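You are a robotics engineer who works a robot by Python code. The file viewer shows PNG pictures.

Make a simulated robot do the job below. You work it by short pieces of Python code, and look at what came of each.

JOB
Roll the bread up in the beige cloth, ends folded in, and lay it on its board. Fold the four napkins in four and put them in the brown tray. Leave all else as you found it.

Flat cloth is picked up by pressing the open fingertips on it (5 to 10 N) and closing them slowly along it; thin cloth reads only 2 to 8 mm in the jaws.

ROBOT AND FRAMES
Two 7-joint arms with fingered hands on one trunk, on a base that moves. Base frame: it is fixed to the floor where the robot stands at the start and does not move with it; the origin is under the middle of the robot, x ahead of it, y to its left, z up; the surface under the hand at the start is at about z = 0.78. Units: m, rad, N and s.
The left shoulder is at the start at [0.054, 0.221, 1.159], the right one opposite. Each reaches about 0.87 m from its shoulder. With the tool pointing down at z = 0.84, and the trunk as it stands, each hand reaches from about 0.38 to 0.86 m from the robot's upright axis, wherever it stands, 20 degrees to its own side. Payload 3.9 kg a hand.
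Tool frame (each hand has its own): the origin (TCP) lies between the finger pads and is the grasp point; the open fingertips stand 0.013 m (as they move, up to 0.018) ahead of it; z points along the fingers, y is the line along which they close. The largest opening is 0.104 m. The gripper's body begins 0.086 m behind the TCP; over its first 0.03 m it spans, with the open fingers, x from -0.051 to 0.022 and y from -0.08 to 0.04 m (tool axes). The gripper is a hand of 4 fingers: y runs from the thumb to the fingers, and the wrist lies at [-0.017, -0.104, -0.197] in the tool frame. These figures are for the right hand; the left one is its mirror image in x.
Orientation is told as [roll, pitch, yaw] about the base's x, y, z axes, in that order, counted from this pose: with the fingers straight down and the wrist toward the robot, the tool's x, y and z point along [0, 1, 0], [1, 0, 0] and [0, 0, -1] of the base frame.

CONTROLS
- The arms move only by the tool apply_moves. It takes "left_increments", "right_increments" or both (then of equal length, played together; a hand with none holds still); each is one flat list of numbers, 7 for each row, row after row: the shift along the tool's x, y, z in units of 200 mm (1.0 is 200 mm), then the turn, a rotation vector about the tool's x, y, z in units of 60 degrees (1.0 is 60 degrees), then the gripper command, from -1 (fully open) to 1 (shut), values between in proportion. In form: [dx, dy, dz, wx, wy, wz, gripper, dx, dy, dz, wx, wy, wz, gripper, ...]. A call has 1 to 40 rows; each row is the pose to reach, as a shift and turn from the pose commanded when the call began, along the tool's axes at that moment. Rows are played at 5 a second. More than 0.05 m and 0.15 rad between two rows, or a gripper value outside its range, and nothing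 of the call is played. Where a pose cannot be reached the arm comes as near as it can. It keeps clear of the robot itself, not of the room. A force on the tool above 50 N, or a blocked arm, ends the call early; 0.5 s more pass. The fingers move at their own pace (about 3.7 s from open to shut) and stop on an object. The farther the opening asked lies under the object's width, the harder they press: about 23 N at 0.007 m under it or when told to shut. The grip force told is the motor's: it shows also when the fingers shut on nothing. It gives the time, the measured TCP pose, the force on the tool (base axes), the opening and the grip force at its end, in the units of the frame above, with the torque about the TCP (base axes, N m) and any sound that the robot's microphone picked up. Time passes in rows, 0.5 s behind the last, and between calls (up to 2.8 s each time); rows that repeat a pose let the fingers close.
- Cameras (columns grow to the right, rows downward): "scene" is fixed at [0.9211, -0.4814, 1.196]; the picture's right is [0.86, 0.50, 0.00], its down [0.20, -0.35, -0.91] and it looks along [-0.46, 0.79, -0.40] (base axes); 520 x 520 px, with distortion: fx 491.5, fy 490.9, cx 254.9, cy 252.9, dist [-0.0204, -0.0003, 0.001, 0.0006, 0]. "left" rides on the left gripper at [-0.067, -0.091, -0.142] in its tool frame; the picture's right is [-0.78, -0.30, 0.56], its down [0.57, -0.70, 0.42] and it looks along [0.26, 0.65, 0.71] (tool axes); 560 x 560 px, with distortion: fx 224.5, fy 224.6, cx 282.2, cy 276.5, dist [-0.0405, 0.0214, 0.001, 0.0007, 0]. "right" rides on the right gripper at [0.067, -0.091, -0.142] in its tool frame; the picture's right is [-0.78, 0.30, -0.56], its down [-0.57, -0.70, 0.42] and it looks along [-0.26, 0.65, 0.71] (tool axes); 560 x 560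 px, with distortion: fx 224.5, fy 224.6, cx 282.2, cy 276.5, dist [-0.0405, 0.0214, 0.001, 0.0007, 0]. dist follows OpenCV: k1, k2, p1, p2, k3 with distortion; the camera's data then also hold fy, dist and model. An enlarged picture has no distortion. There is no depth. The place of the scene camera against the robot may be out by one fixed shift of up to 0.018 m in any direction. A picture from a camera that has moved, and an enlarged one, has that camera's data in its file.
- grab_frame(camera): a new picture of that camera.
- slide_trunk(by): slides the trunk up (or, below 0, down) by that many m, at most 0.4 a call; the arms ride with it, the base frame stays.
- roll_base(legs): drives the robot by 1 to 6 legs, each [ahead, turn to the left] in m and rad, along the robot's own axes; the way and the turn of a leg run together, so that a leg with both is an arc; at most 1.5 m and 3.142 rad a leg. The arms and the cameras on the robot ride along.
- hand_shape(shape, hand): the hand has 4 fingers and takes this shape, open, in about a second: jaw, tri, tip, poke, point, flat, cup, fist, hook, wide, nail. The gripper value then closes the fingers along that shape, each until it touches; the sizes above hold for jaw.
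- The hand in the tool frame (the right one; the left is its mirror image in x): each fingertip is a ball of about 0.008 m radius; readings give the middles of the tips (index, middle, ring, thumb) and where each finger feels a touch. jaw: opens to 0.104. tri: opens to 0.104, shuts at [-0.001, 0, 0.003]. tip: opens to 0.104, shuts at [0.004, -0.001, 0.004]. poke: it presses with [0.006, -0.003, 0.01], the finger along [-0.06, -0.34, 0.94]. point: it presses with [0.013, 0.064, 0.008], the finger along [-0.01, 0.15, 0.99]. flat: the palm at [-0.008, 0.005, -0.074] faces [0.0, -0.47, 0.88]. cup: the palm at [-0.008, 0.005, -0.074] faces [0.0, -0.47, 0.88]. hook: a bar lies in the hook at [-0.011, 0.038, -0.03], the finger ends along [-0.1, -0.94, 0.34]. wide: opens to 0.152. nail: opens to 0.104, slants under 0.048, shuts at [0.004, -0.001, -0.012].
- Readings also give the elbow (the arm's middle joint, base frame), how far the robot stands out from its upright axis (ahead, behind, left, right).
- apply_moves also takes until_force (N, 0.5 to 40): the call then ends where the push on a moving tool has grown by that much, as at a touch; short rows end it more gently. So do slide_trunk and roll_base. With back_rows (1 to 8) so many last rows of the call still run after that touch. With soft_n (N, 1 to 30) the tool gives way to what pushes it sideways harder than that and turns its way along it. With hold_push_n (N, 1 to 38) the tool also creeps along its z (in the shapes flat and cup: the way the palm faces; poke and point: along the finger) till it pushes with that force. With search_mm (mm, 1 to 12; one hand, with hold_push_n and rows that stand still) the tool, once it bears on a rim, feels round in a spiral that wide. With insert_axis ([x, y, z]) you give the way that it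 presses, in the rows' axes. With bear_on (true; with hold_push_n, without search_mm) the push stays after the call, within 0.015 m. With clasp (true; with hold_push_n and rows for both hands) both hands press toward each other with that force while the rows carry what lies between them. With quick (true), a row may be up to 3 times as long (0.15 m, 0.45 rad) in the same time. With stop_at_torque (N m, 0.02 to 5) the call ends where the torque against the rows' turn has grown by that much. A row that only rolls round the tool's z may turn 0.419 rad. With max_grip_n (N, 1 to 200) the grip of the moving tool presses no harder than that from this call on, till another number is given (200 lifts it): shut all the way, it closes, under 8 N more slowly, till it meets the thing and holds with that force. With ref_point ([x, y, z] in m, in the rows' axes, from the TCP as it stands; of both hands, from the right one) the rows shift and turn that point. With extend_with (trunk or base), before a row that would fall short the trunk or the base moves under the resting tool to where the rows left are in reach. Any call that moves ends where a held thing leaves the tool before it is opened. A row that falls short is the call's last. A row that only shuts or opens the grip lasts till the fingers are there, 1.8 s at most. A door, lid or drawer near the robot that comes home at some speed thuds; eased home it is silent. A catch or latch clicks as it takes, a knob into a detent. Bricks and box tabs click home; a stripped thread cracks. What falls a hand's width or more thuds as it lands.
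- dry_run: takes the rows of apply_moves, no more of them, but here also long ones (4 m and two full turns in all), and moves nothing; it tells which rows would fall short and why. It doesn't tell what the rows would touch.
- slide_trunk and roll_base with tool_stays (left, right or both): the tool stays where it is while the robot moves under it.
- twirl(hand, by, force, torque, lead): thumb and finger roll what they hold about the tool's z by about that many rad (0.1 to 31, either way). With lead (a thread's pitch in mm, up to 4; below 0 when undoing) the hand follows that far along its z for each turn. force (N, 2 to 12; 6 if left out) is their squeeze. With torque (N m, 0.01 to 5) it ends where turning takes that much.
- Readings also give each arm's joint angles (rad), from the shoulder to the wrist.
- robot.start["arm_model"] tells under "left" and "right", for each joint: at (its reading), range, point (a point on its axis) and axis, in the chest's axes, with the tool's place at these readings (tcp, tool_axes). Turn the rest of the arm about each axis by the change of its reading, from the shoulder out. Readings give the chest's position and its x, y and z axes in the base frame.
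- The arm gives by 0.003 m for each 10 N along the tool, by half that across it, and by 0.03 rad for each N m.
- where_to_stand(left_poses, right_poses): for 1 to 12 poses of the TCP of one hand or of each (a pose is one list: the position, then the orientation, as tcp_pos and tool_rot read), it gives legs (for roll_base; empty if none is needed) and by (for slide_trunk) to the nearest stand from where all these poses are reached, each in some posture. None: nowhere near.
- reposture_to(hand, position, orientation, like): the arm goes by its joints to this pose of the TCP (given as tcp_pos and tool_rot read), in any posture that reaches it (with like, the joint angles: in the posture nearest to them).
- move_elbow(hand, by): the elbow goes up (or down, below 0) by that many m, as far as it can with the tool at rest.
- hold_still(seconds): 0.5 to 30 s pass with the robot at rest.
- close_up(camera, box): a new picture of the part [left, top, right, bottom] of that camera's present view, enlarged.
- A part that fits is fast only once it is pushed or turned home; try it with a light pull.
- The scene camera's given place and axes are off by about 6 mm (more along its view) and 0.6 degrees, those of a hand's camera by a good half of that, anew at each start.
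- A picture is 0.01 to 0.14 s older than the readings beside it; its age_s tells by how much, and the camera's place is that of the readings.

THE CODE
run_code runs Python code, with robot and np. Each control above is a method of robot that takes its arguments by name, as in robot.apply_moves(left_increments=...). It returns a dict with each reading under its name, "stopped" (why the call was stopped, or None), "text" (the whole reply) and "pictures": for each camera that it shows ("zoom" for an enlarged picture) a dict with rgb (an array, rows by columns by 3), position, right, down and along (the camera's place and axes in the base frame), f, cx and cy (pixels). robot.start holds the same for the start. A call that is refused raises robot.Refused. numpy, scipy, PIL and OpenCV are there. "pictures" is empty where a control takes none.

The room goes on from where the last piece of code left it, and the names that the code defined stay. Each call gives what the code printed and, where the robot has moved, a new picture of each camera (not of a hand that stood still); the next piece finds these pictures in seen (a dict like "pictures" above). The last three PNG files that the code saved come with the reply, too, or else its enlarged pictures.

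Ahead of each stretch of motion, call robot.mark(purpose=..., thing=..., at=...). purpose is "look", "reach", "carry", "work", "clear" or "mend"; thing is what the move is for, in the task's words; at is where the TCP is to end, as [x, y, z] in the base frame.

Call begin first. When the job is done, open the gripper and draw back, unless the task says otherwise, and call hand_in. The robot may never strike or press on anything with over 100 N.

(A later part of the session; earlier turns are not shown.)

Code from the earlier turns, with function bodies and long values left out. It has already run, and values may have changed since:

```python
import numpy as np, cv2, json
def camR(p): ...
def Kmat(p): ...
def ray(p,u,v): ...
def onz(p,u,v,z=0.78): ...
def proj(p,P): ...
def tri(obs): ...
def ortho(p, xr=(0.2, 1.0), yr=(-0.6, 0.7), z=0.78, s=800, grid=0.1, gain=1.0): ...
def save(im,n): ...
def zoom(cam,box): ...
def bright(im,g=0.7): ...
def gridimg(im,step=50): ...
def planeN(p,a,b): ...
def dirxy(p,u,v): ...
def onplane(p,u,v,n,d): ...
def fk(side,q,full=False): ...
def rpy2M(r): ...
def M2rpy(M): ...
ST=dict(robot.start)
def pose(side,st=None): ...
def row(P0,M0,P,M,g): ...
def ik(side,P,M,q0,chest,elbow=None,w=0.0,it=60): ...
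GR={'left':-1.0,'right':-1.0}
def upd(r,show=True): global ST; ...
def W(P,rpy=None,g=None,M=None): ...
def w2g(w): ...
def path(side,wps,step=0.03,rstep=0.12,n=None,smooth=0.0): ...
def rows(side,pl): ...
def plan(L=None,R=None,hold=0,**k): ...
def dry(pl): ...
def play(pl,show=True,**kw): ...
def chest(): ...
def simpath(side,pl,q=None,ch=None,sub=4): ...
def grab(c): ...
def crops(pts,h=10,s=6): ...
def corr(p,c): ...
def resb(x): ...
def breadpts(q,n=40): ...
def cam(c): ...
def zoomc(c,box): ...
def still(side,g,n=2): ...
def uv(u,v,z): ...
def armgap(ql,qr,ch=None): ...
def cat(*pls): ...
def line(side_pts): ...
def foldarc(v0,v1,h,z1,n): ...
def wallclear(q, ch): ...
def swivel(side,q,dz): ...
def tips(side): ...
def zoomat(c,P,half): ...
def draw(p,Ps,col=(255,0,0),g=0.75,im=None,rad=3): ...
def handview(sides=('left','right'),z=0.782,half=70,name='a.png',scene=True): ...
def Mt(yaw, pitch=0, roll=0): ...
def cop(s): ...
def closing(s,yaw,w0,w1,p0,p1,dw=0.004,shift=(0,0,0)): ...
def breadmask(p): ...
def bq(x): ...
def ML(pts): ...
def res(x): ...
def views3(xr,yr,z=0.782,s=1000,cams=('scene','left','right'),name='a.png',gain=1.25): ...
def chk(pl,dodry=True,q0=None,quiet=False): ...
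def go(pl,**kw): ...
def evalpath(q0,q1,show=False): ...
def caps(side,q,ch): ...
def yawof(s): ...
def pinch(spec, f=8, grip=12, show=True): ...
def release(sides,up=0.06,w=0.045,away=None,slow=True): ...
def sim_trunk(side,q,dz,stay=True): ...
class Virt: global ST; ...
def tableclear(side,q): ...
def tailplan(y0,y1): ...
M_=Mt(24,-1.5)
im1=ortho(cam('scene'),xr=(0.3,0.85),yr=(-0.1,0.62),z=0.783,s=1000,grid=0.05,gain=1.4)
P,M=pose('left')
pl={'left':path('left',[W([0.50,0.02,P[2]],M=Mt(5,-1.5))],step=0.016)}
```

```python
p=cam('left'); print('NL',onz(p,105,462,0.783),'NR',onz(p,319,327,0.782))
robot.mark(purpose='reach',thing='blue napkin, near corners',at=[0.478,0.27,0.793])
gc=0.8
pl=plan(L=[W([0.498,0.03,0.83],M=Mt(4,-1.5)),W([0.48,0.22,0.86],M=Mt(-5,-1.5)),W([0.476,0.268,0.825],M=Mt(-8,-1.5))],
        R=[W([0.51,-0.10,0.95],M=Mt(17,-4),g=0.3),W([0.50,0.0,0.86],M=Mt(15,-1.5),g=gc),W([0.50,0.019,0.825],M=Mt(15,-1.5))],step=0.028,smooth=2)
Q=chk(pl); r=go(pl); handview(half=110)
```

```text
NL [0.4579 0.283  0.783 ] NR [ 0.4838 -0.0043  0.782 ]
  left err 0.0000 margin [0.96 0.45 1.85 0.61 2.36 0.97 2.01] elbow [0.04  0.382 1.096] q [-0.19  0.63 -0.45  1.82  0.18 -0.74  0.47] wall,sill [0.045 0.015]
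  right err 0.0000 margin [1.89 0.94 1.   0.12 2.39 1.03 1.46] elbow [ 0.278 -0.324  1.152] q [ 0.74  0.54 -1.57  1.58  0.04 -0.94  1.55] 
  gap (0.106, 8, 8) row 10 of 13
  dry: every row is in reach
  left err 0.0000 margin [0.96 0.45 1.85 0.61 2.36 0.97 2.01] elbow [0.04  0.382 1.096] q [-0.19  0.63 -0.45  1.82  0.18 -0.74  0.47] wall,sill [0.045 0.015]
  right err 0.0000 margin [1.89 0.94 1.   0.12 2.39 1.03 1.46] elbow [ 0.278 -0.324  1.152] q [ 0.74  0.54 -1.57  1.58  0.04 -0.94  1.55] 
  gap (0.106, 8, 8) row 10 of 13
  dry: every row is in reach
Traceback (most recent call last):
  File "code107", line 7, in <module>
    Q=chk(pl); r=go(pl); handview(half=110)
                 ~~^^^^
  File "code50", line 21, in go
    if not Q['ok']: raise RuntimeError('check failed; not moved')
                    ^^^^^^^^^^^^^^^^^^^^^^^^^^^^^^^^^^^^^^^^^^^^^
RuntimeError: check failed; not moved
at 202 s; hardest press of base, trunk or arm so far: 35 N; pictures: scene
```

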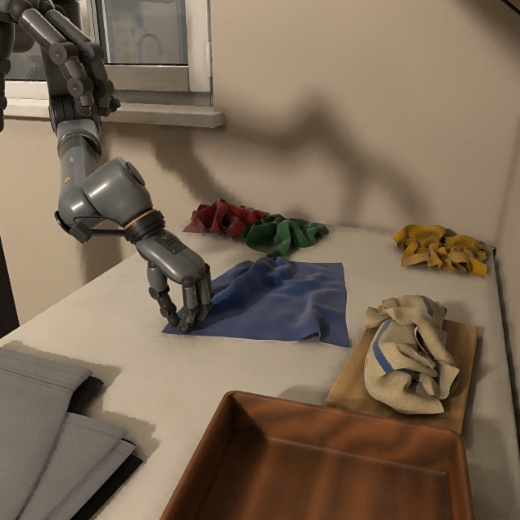

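```python
import inspect
print(GR); print(pose('left'),pose('right'))
```

```text
{'left': 0.8, 'right': -1.0}
(array([0.5002, 0.0196, 0.7931]), array([[-0.0869,  0.9959,  0.0239],
       [ 0.9962,  0.0869,  0.0021],
       [-0.    ,  0.024 , -0.9997]])) (array([ 0.5198, -0.17  ,  1.1226]), array([[-0.3451,  0.9242,  0.1637],
       [ 0.9386,  0.3394,  0.0622],
       [ 0.002 ,  0.1751, -0.9845]]))
at 202 s; hardest press of base, trunk or arm so far: 35 N; pictures: none, as the robot has not moved
```

```python
views3((0.15,0.95),(-0.2,0.62),s=700)
save(cam('scene')['rgb'],'b.png')
print({k:v for k,v in ST.items() if k not in('pictures','text')})
```

```text
{'stopped': None, 't': 202.2, 'left_tcp_pos': [0.5002, 0.0196, 0.7931], 'left_tool_rot': [0.0, -0.024, 0.087], 'left_force': [0.9, 0.6, 4.1], 'left_torque': [0.01, 0.07, -0.03], 'left_width': 0.007, 'left_grasp_force': 0.6, 'left_shape': 'jaw', 'left_fingertips': [[-0.0075, 0.0095, 0.0035], [0.0104, 0.0093, 0.0047], [0.03, 0.0052, 0.0001], [-0.0001, -0.0102, 0.0015]], 'left_joint angles': [0.042, 0.028, -0.726, 1.363, -0.536, -0.965, 1.054], 'left_elbow': [0.1051, 0.211, 1.0491], 'right_tcp_pos': [0.5198, -0.17, 1.1226], 'right_tool_rot': [0.002, -0.176, 0.352], 'right_force': [0.2, -0.1, -0.2], 'right_torque': [0.03, 0.0, 0.03], 'right_width': 0.1026, 'right_grasp_force': 0.1, 'right_shape': 'jaw', 'right_fingertips': [[0.0118, 0.0578, 0.0031], [-0.0114, 0.0599, 0.0051], [-0.0344, 0.06, 0.0012], [0.0013, -0.06, 0.0018]], 'right_joint angles': [0.998, 1.604, -1.319, 2.424, 0.559, -0.724, 1.23], 'right_elbow': [0.178, -0.4941, 1.379], 'trunk travel left (down, up)': [-0.791, 0.149], 'robot x, y, heading': [0.0023, 0.0004, 0.002], 'stands out': [0.6, 0.24, 0.29, 0.57], 'chest position': [-0.0003, -0.0004, 1.3374],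 'chest axes': [[1.0, -0.0011, 0.0003], [0.0011, 1.0, 0.0003], [-0.0003, -0.0003, 1.0]], 'arm_model': {'left': {'at': [-0.88069, 1.10287, 0.76271, 2.36352, 1.20253, -1.03201, 0.25168], 'range': [[-1.15192, 2.96706], [-0.40143, 2.56563], [-2.56563, 2.56563], [0.03491, 2.51327], [-2.86234, 2.86234], [-2.00713, 2.00713], [-3.00197, 3.00197]], 'point': [[0.0699, 0.1534, 0.0001], [0.054, 0.2207, 0.0072], [0.0075, 0.2916, -0.011], [-0.0758, 0.473, -0.0561], [0.0371, 0.4783, -0.0528], [0.2748, 0.4891, -0.023], [0.3078, 0.4894, -0.067]], 'axis': [[0.0, -0.9553, -0.2956], [0.6367, 0.228, -0.7366], [0.5357, -0.8179, 0.2099], [0.0389, -0.2244, -0.9737], [-0.9736, 0.2108, -0.0875], [-0.1958, -0.9684, -0.1543], [-0.6002, -0.0061, 0.7998]], 'slides': [False, False, False, False, False, False, False], 'tcp': [0.3789, 0.4737, -0.2199], 'tool_axes': [[-0.0036, 1.0, 0.005], [1.0, 0.0036, -0.002], [-0.002, 0.005, -1.0]]}, 'right': {'at': [1.26903, 0.7648, -1.06762, 1.92545, -2.2808, 1.55963, -1.81322], 'range': [[-1.15192, 2.96706], [-0.40143, 2.56563], [-2.56563, 2.56563], [0.03491, 2.51327], [-2.86234, 2.86234], [-2.00713, 2.00713], [-3.00197, 3.00197]], 'point': [[0.0699, -0.1537, 0.0001], [0.0895, -0.2189, 0.0138], [0.1635, -0.2629, 0.0033], [0.3517, -0.3402, -0.0183], [0.4016, -0.2394, -0.0062], [0.3976, 0.0003, -0.0112], [0.4306, 0.0005, -0.0552]], 'axis': [[0.0, -0.9554, 0.2954], [-0.2971, -0.282, -0.9123], [0.8535, -0.5067, -0.1213], [0.0538, -0.1457, 0.9879], [0.1896, 0.9728, 0.1332], [-0.7786, 0.2316, -0.5832], [0.6003, 0.004, -0.7998]], 'slides': [False, False, False, False, False, False, False], 'tcp': [0.5015, 0.0177, -0.208], 'tool_axes': [[-0.0094, 1.0, -0.0021], [1.0, 0.0094, -0.0019], [-0.0019, -0.0021, -1.0]]}}, "right joints allow a turn about the tool's z of": [1.92, -0.524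], "left joints allow a turn about the tool's z of": [2.618, -0.349], 'left_mean force': [0.17, 0.37, 0.37], 'left_touch': [None, None, None, [-0.0024, -0.0129, 0.0115]], 'right_mean force': [0.19, -0.06, -0.04], 'stopped in row 5 (left hand)': "the force on the tool changed by as much as was asked; the commanded pose now lies on the row's line, as far along as the tool got", 'the left forearm leant on something, up to 39 N': '', 'hardest press of base, trunk or arm so far': '35 N', 'stops so far': 1, 'stopped in row 9 (left hand)': 'the arm was blocked; the commanded pose is now the measured one', 'stopped in row 6 (left hand)': 'the held thing left the tool; the commanded pose is now the measured one', 'stopped in row 1 (right hand)': 'the held thing left the tool; the commanded pose is now the measured one', 'right_touch': [None, None, None, [0.0387, 0.0535, -0.0387]], 'stopped in row 3 (right hand)': 'the held thing left the tool; the commanded pose is now the measured one'}
at 202 s; hardest press of base, trunk or arm so far: 35 N; pictures: a.png, b.png
```

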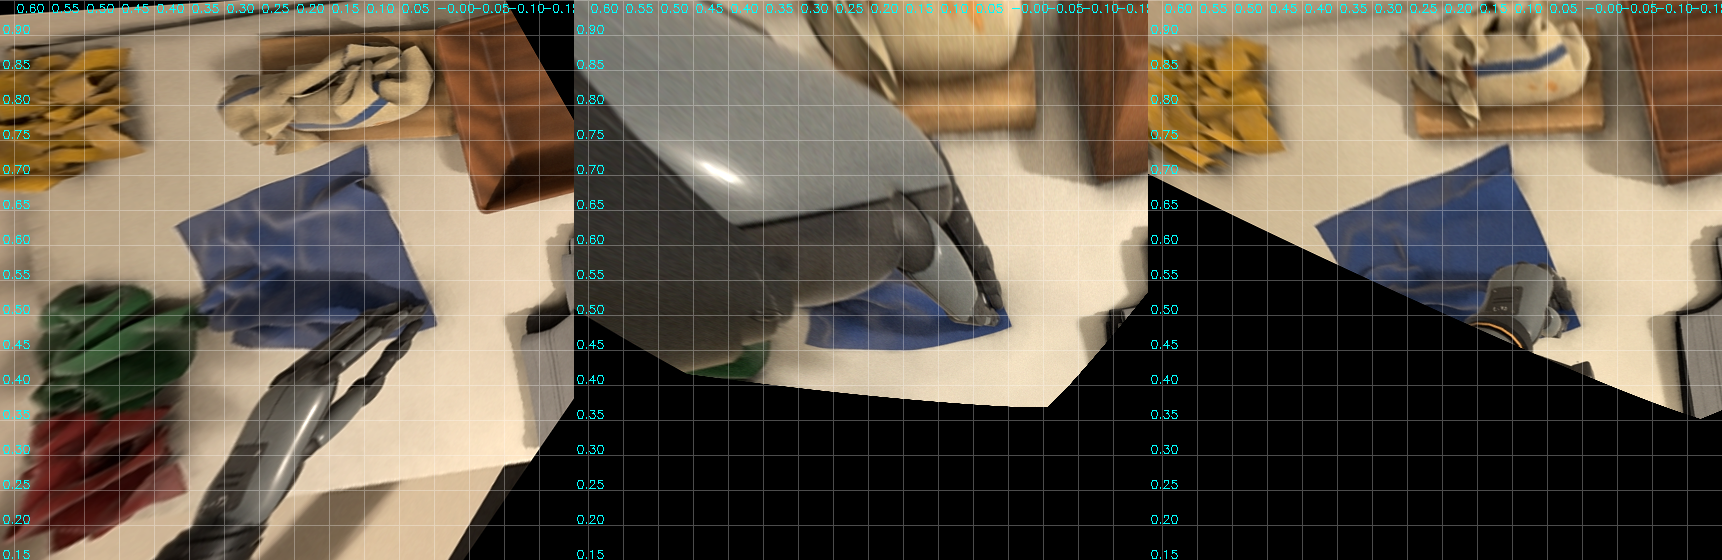

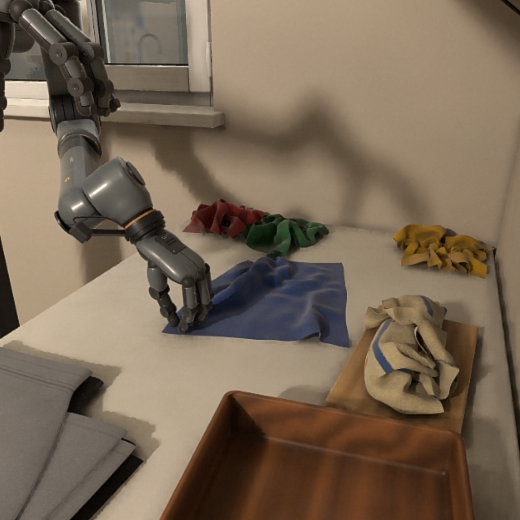

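```python
PL,ML=pose('left')
for yl in (0,10,20,30):
    pl=plan(L=[W(PL+[0,0,0.03]),W([0.48,0.16,0.85],M=Mt(yl*0.7,-1.4)),W([0.476,0.268,0.825],M=Mt(yl,-1.4))],R=[W([0.50,-0.08,0.97],M=Mt(17,-5),g=0.2),W([0.50,0.019,0.825],M=Mt(15,-1.4),g=0.8)],step=0.035,smooth=1)
    pl2={'left':[(np.array([0.476,0.268,0.794])+(np.array([0.37,0.26,0.794])-np.array([0.476,0.268,0.794]))*k/6,Mt(yl,-1.4),0.8) for k in range(7)],
         'right':[(np.array([0.50,0.019,0.794])+(np.array([0.39,-0.01,0.794])-np.array([0.50,0.019,0.794]))*k/6,Mt(15,-1.4),0.8) for k in range(7)]}
    print(yl); chk(cat(pl,pl2))
    q=swivel('left',ST['left_joint angles'],-0.02); print(' tucked',q.round(2)); chk(cat(pl,pl2),q0={'left':q},dodry=False)
```

```text
0
  left err 0.0000 margin [0.63 0.44 1.85 0.6  2.36 0.97 2.  ] elbow [-0.059  0.343  1.104] q [-0.52  0.5  -0.43  1.92 -0.18 -0.65  0.66] wall,sill [0.065 0.024]
  right err 0.0000 margin [1.71 0.89 0.9  0.12 2.4  0.98 1.31] elbow [ 0.226 -0.363  1.132] q [ 0.56  0.66 -1.66  1.76 -0.24 -1.03  1.69] 
  gap (0.089, 8, 8) row 8 of 18
  dry: every row is in reach
 tucked [ 0.03  0.01 -0.71  1.36 -0.55 -0.96  1.03]
  left err 0.0000 margin [0.63 0.42 1.87 0.59 2.34 0.98 2.02] elbow [-0.061  0.337  1.102] q [-0.53  0.48 -0.41  1.92 -0.17 -0.65  0.62] wall,sill [0.071 0.028]
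  right err 0.0000 margin [1.71 0.89 0.9  0.12 2.4  0.98 1.31] elbow [ 0.226 -0.363  1.132] q [ 0.56  0.66 -1.66  1.76 -0.24 -1.03  1.69] 
  gap (0.089, 8, 8) row 8 of 18
10
  left err 0.0000 margin [0.62 0.44 1.85 0.62 2.36 0.96 2.  ] elbow [-0.064  0.318  1.095] q [-0.53  0.41 -0.42  1.9  -0.34 -0.72  0.83] wall,sill [0.092 0.044]
  right err 0.0000 margin [1.71 0.89 0.9  0.12 2.4  0.98 1.31] elbow [ 0.226 -0.363  1.132] q [ 0.56  0.66 -1.66  1.76 -0.24 -1.03  1.69] 
  gap (0.074, 8, 8) row 9 of 18
  dry: every row is in reach
 tucked [ 0.03  0.01 -0.71  1.36 -0.55 -0.96  1.03]
  left err 0.0000 margin [0.61 0.42 1.87 0.62 2.34 0.97 2.02] elbow [-0.066  0.311  1.093] q [-0.54  0.38 -0.4   1.9  -0.34 -0.72  0.8 ] wall,sill [0.098 0.049]
  right err 0.0000 margin [1.71 0.89 0.9  0.12 2.4  0.98 1.31] elbow [ 0.226 -0.363  1.132] q [ 0.56  0.66 -1.66  1.76 -0.24 -1.03  1.69] 
  gap (0.074, 8, 8) row 9 of 18
20
  left err 0.0000 margin [0.62 0.44 1.85 0.64 2.36 0.92 2.  ] elbow [-0.064  0.297  1.088] q [-0.53  0.33 -0.42  1.87 -0.48 -0.8   1.01] wall,sill [0.118 0.066]
  right err 0.0000 margin [1.71 0.89 0.9  0.12 2.4  0.98 1.31] elbow [ 0.226 -0.363  1.132] q [ 0.56  0.66 -1.66  1.76 -0.24 -1.03  1.69] 
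  gap (0.062, 8, 8) row 9 of 18
  dry: every row is in reach
 tucked [ 0.03  0.01 -0.71  1.36 -0.55 -0.96  1.03]
  left err 0.0000 margin [0.61 0.42 1.87 0.64 2.34 0.93 2.02] elbow [-0.065  0.289  1.086] q [-0.54  0.3  -0.4   1.87 -0.48 -0.8   0.97] wall,sill [0.125 0.073]
  right err 0.0000 margin [1.71 0.89 0.9  0.12 2.4  0.98 1.31] elbow [ 0.226 -0.363  1.132] q [ 0.56  0.66 -1.66  1.76 -0.24 -1.03  1.69] 
  gap (0.062, 8, 8) row 9 of 18
30
  left err 0.0000 margin [0.63 0.44 1.85 0.67 2.28 0.88 1.84] elbow [-0.06   0.279  1.081] q [-0.52  0.27 -0.42  1.84 -0.59 -0.9   1.17] wall,sill [0.136 0.088]
  right err 0.0000 margin [1.71 0.89 0.9  0.12 2.4  0.98 1.31] elbow [ 0.226 -0.363  1.132] q [ 0.56  0.66 -1.66  1.76 -0.24 -1.03  1.69] 
  gap (0.054, 8, 8) row 9 of 18
  dry: every row is in reach
 tucked [ 0.03  0.01 -0.71  1.36 -0.55 -0.96  1.03]
  left err 0.0000 margin [0.63 0.42 1.87 0.67 2.27 0.89 1.86] elbow [-0.061  0.27   1.08 ] q [-0.52  0.24 -0.4   1.84 -0.59 -0.89  1.14] wall,sill [0.144 0.095]
  right err 0.0000 margin [1.71 0.89 0.9  0.12 2.4  0.98 1.31] elbow [ 0.226 -0.363  1.132] q [ 0.56  0.66 -1.66  1.76 -0.24 -1.03  1.69] 
  gap (0.054, 8, 8) row 9 of 18
at 202 s; hardest press of base, trunk or arm so far: 35 N; pictures: scene
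```

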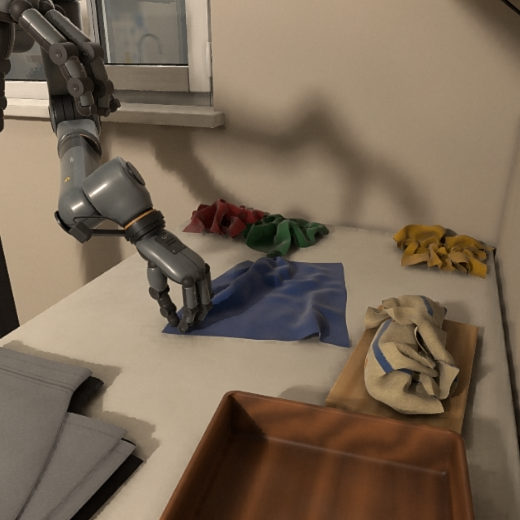

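```python
robot.mark(purpose='reach',thing='blue napkin, near corners',at=[0.476,0.268,0.825])
pl=plan(L=[W(PL+[0,0,0.03]),W([0.48,0.16,0.85],M=Mt(8,-1.4)),W([0.476,0.268,0.825],M=Mt(10,-1.4))],R=[W([0.50,-0.08,0.97],M=Mt(17,-5),g=0.2),W([0.50,0.019,0.825],M=Mt(15,-1.4),g=0.8)],step=0.035,smooth=1)
r=go(pl)
handview()
views3((0.3,0.8),(-0.1,0.45),s=1000,name='b.png')
```

```text
t 205.2 stopped None chest [0.0002, -0.0009, 1.337]
  l [0.4754, 0.2687, 0.8229] [-0.1 -1.4  9.8] F [0.2, 0.5, 0.4] w 0.0106 g 0.1 el [0.044, 0.376, 1.0918] q [-0.175, 0.609, -0.52, 1.798, -0.11, -0.864, 0.951]
  r [0.5006, 0.0181, 0.8245] [ 0.  -1.4 14.9] F [0.1, -0.2, -0.2] w 0.011 g 0.0 el [0.2781, -0.3228, 1.1521] q [0.742, 0.543, -1.567, 1.58, 0.042, -0.941, 1.545]
  rows 11 wall s 5
at 205 s; hardest press of base, trunk or arm so far: 35 N; pictures: scene, right, left, a.png, b.png
```

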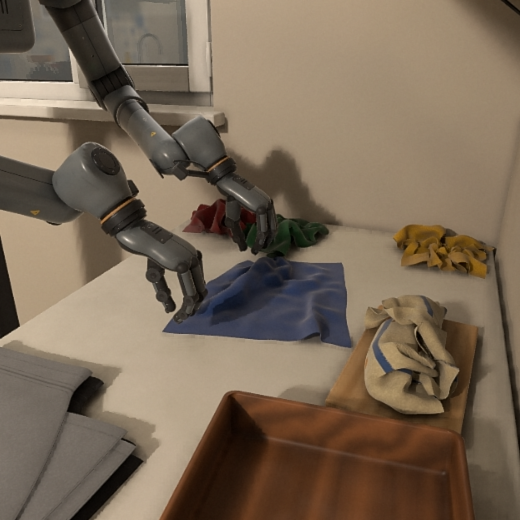

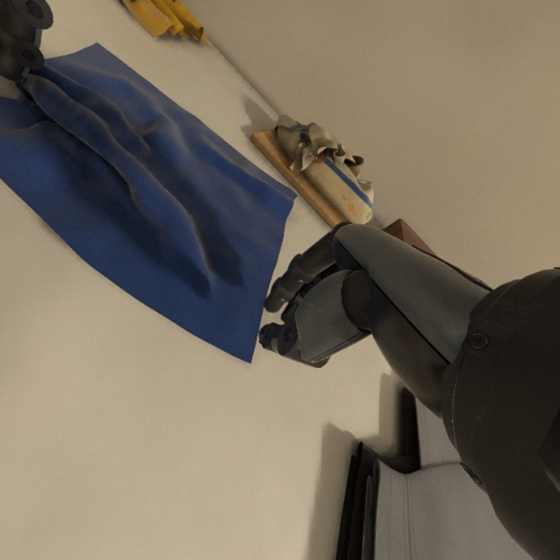

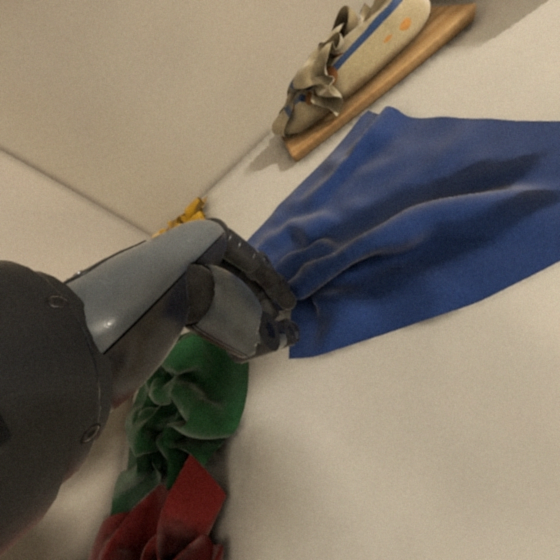

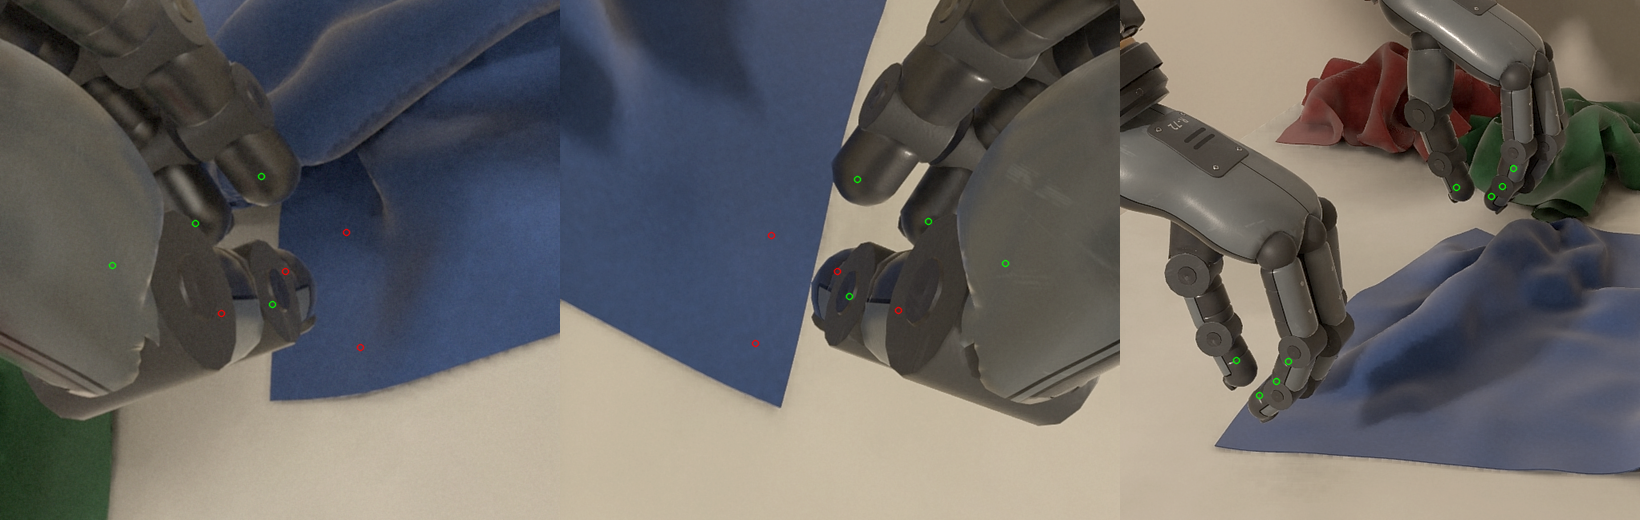

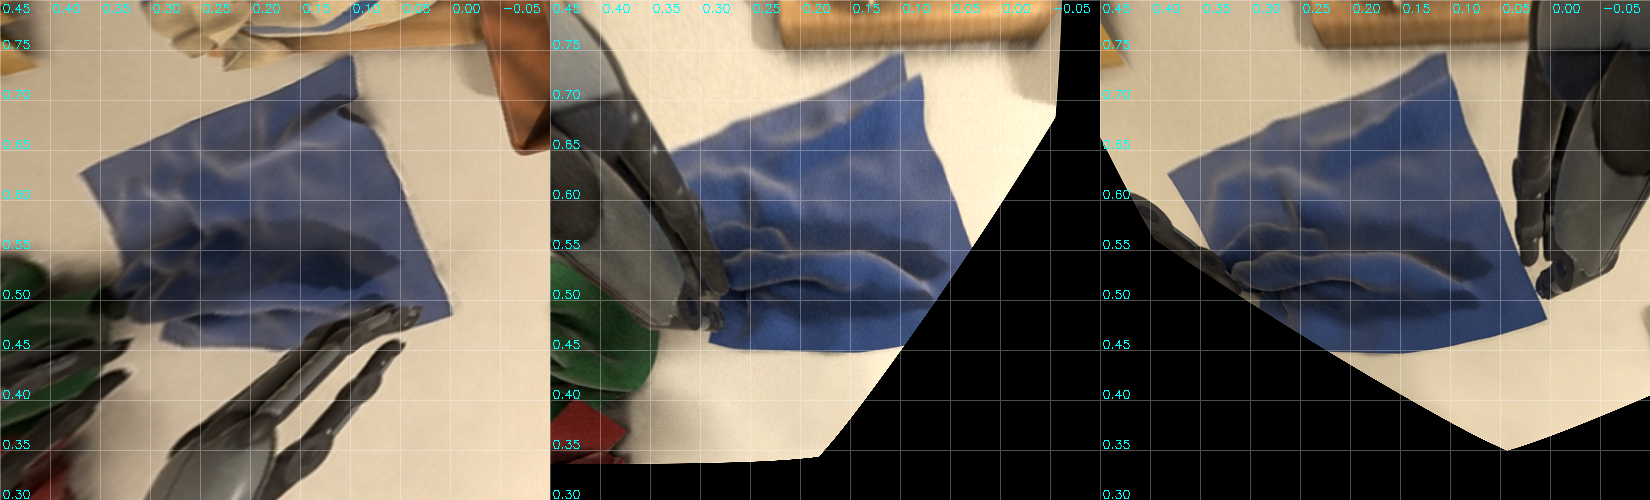

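```python
def pressdrag(spec,f=4,pre=4,step=0.025,down=True,smooth=1,post=1):
    # spec[side]=(start xy, [ (xy,yaw), ...])
    if down:
        pl=plan(**{('L' if s=='left' else 'R'):[W([*d[0],0.7965])] for s,d in spec.items()},step=0.02)
        go(pl,show=False)
    kw={}
    for s,d in spec.items():
        kw['L' if s=='left' else 'R']=[W([*xy,0.7955],M=Mt(y,-1.4)) for xy,y in d[1]]
    pl=plan(**kw,step=step,smooth=smooth,hold=post)
    p0={s:[(np.r_[pose(s)[0][:2],0.7955],pose(s)[1],GR[s])]*pre for s in spec}
    return go(cat(p0,pl),hold_push_n=f)
robot.mark(purpose='work',thing='blue napkin: smooth it flat',at=[0.345,0.245,0.793])
r=pressdrag({'left':((0.473,0.266),[((0.40,0.26),12),((0.345,0.243),16)]),'right':((0.501,0.023),[((0.43,0.01),12),((0.38,-0.008),8)])})
views3((0.25,0.8),(-0.1,0.45),s=1000,name='b.png')
```

```text
t 208.8 stopped None chest [-0.0001, -0.0001, 1.338]
  l [0.3461, 0.2418, 0.7941] [-0.1 -1.8 15.6] F [1.1, 1.1, 7.0] w 0.0106 g 0.1 el [-0.073, 0.3291, 1.105] q [-0.567, 0.463, -0.518, 1.909, -0.532, -0.775, 1.127]
  r [0.3812, -0.0071, 0.7948] [-0.2 -1.4  8. ] F [1.3, 0.2, 5.7] w 0.012 g 0.0 el [0.2092, -0.3531, 1.116] q [0.48, 0.606, -1.613, 1.756, -0.262, -1.147, 1.724]
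  rows 11 wall s 10
at 209 s; hardest press of base, trunk or arm so far: 35 N; pictures: scene, right, left, b.png
```

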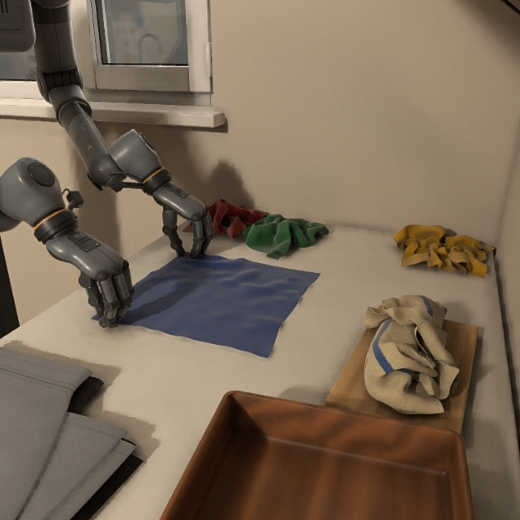

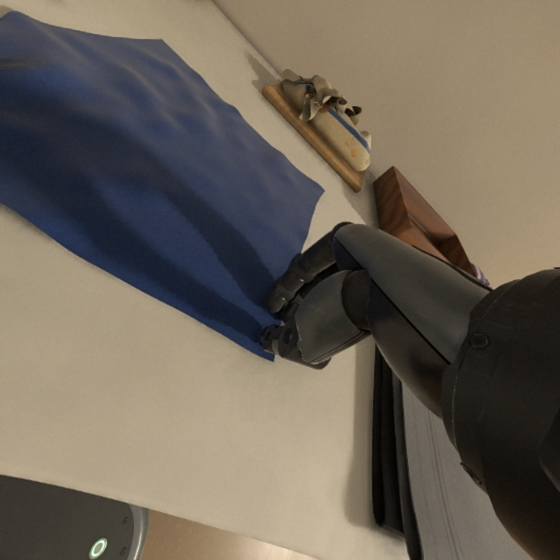

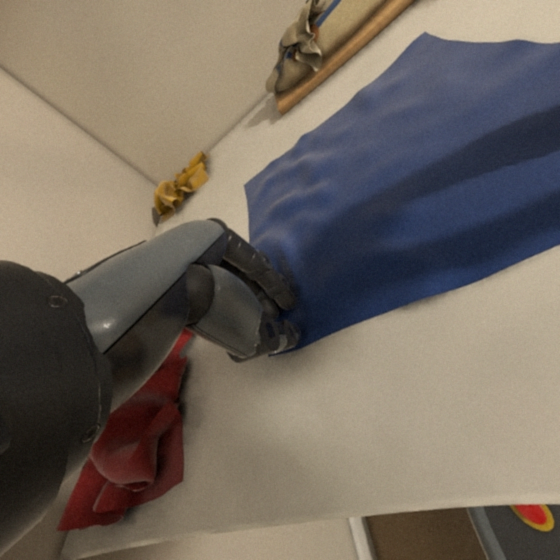

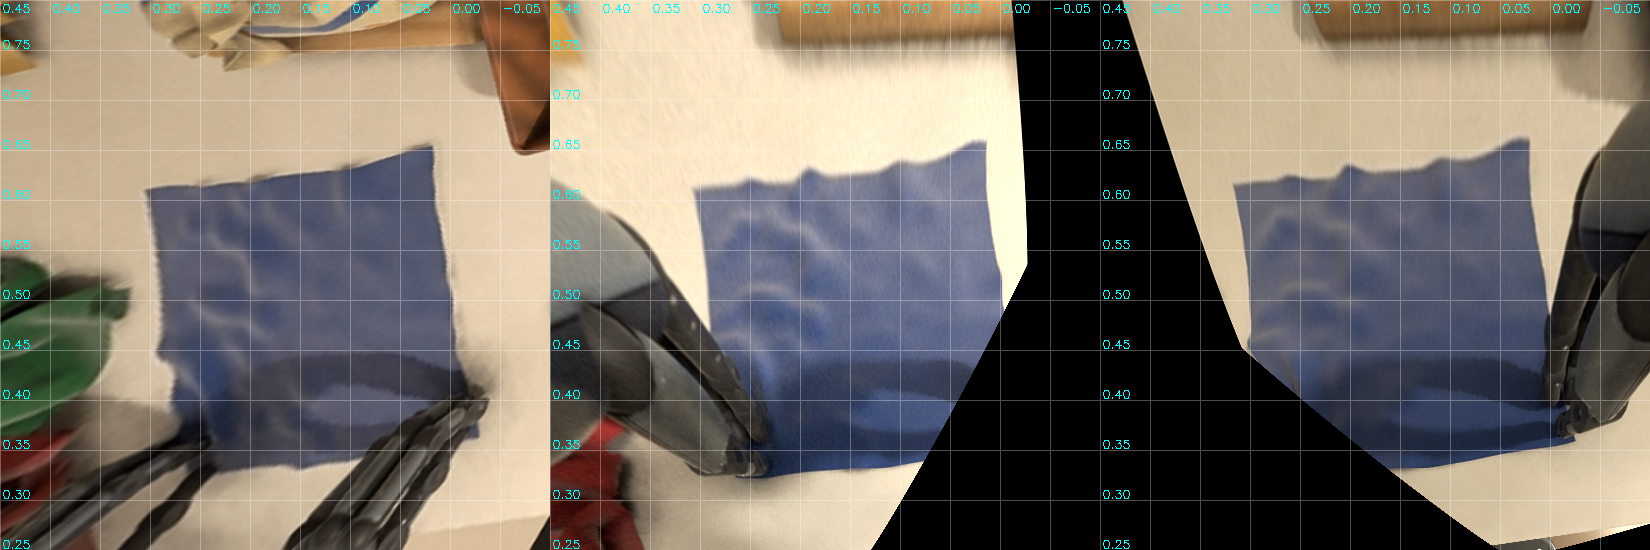

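```python
PL,ML=pose('left'); PR,MR=pose('right')
gw=w2g(0.056)
aL=np.array([0.471,0.239]); aR=np.array([0.4995,0.040]); yw=8.4
robot.mark(purpose='reach',thing='blue napkin, middle line',at=[*aL,0.797])
pl=plan(L=[W(PL+[0,0,0.025]),W([0.42,0.24,0.84],M=Mt(10,-1),g=0.2),W([*aL,0.825],M=Mt(yw,-0.6),g=gw),W([*aL,0.803])],R=[W(PR+[0,0,0.025]),W([0.45,0.02,0.84],M=Mt(yw,-1),g=0.2),W([*aR,0.825],M=Mt(yw,-0.6),g=gw),W([*aR,0.803])],step=0.025,smooth=1)
chk(pl)
r=go(pl)
handview()
ims=[]
for c in('scene','left','right'):
    im=ortho(cam(c),xr=(0.25,0.75),yr=(-0.1,0.4),z=0.782,s=1100,grid=0.05,gain=1.3)
    for s in('left','right'):
        for T in tips(s): cv2.circle(im,(int((0.4-T[1])*1100),int((0.75-T[0])*1100)),3,(255,0,0),-1)
    ims.append(im)
save(np.hstack(ims),'b.png')
```

```text
left err 0.0000 margin [0.59 0.88 2.02 0.51 2.37 1.08 1.91] elbow [0.044 0.349 1.077] q [-0.17  0.5  -0.54  1.73 -0.18 -0.86  0.92] wall,sill [0.064 0.027]
  right err 0.0000 margin [1.65 0.8  0.97 0.69 2.63 0.82 1.31] elbow [ 0.265 -0.288  1.126] q [ 0.67  0.4  -1.51  1.43  0.01 -1.01  1.58] 
  gap (0.023, 8, 8) row 8 of 8
  dry: every row is in reach
t 210.9 stopped None chest [0.0002, 0.0001, 1.3374]
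  l [0.4696, 0.2412, 0.7994] [ 0.2 -0.3  8.7] F [0.0, 0.3, 0.4] w 0.0541 g 0.0 el [0.044, 0.3491, 1.077] q [-0.171, 0.503, -0.539, 1.728, -0.178, -0.855, 0.92]
  r [0.4991, 0.0384, 0.8003] [-0.1 -0.8  8.1] F [0.0, -0.1, 0.2] w 0.0546 g 0.2 el [0.2638, -0.288, 1.1249] q [0.67, 0.4, -1.515, 1.431, -0.002, -1.011, 1.588]
  rows 8 wall s 5
at 211 s; hardest press of base, trunk or arm so far: 35 N; pictures: scene, right, left, a.png, b.png
```

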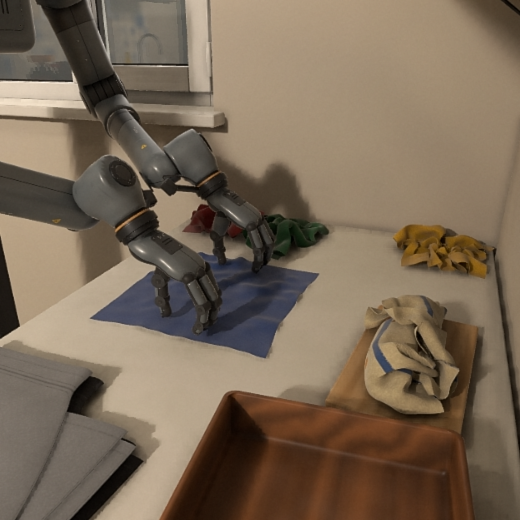

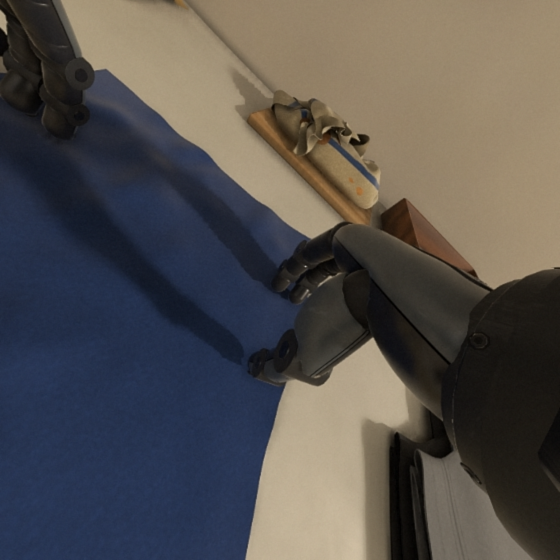

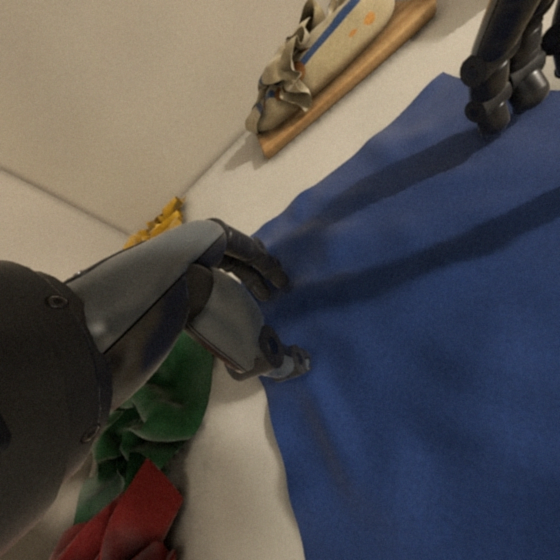

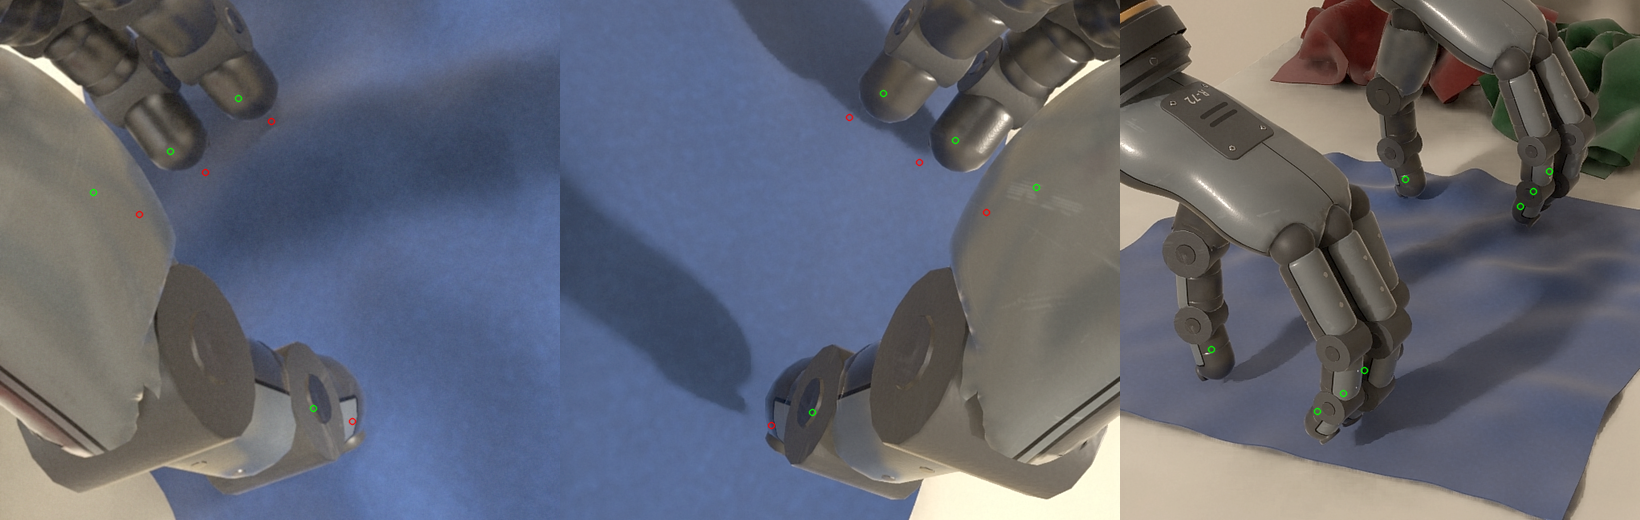

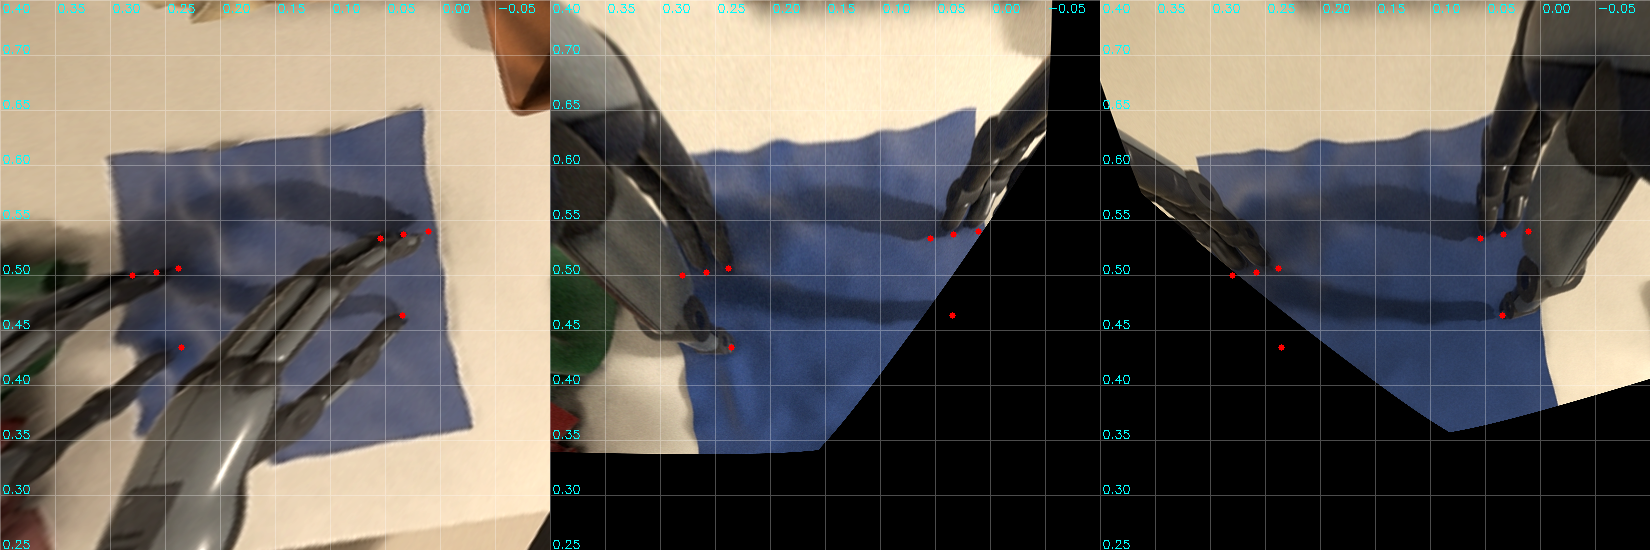

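```python
robot.mark(purpose='work',thing='blue napkin: pinch the middle line',at=[*aL,0.794])
r=pinch({'left':dict(off=(-0.002,-0.001),yaw=yw),'right':dict(off=(-0.001,0.001),yaw=yw)},f=8,grip=12)
handview()
```

```text
t 215.2 stopped None chest [-0.0016, -0.0005, 1.3375]
  l [0.4684, 0.239, 0.7908] [ 0.1 -2.5  8.2] F [0.6, 1.0, 9.6] w 0.0118 g 12.1 el [0.038, 0.3419, 1.074] q [-0.187, 0.478, -0.538, 1.686, -0.246, -0.787, 0.946]
  r [0.4982, 0.0405, 0.7922] [ 0.5 -2.4  8.7] F [1.3, 0.0, 7.5] w 0.011 g 11.7 el [0.259, -0.2859, 1.1191] q [0.648, 0.386, -1.518, 1.389, -0.061, -0.967, 1.616]
  rows 19 wall s 17
left cop [-0.0045  0.0065] [[-0.0083, 0.0113, 0.0022], [0.0113, 0.0122, 0.0028], [0.0303, 0.0087, -0.0004], [-0.0013, -0.004, -0.0001]]
right cop [0.0082 0.0081] [[0.0076, 0.01, 0.0028], [-0.0109, 0.0104, 0.0035], [-0.0303, 0.009, -0.0001], [0.0012, -0.0052, -0.0001]]
at 216 s; hardest press of base, trunk or arm so far: 35 N; pictures: scene, right, left, a.png
```

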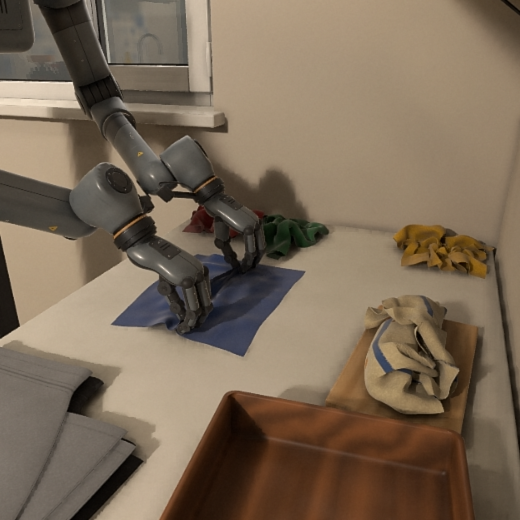

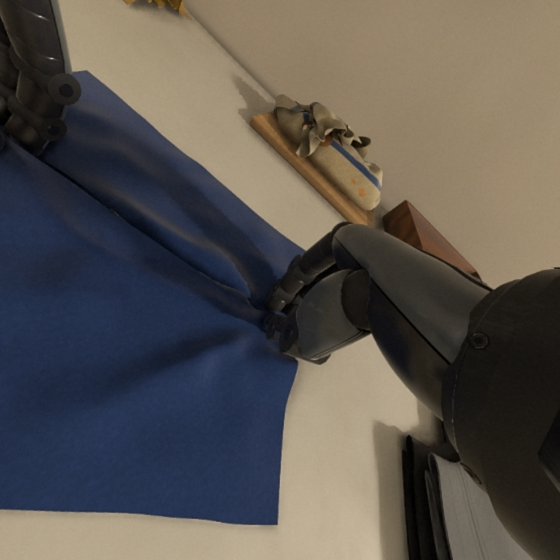

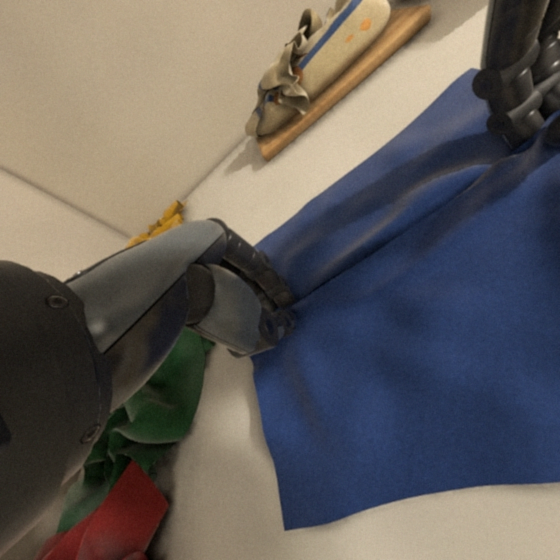

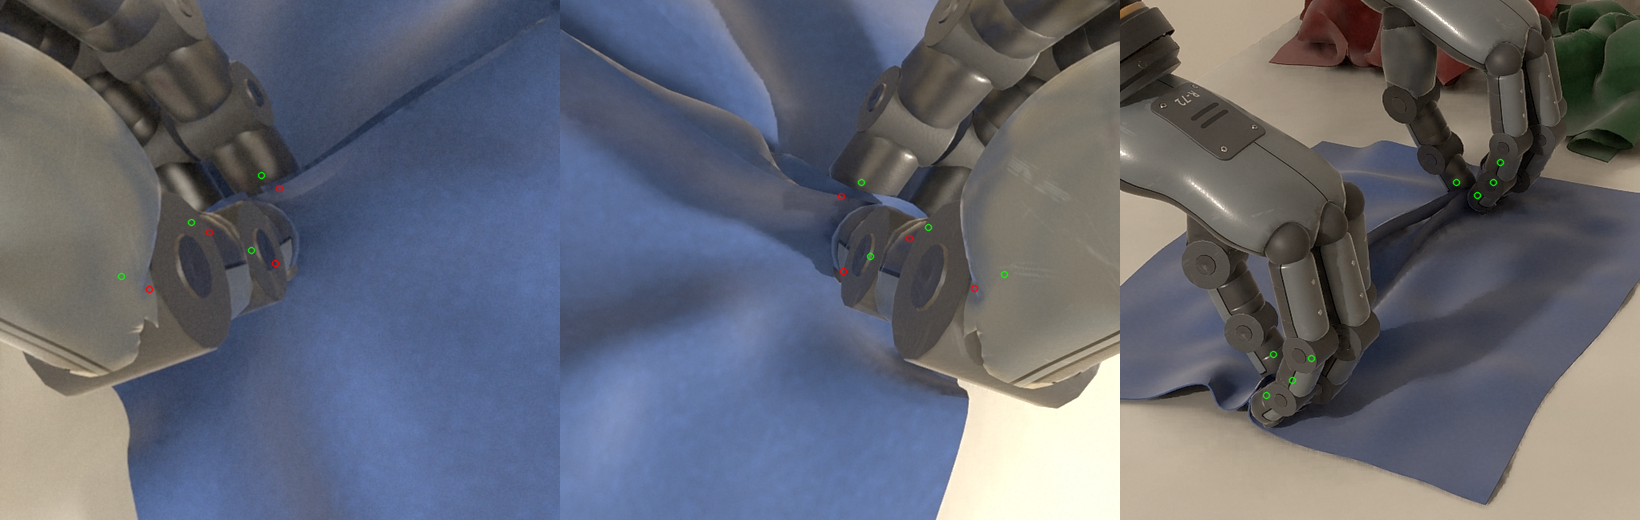

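```python
def orth(xr,yr,z=0.782,s=1100,cams=('scene','left','right'),name='b.png',pts=None,gain=1.3):
    ims=[]
    for c in cams:
        im=ortho(cam(c),xr=xr,yr=yr,z=z,s=s,grid=0.05,gain=gain)
        for sd in('left','right'):
            for T in tips(sd): cv2.circle(im,(int((yr[1]-T[1])*s),int((xr[1]-T[0])*s)),3,(255,0,0),-1)
        if pts is not None:
            for T in pts: cv2.circle(im,(int((yr[1]-T[1])*s),int((xr[1]-T[0])*s)),4,(0,255,0),1)
        ims.append(im)
    save(np.hstack(ims),name)
orth((0.25,0.75),(-0.1,0.4))
save(np.hstack([zoomat('scene',pose('right')[0],40)['rgb'],zoomat('scene',pose('left')[0],40)['rgb'],zoomat('left',pose('right')[0],40)['rgb'][:520]]),'a.png')
```

```text
at 216 s; hardest press of base, trunk or arm so far: 35 N; pictures: b.png, a.png
```

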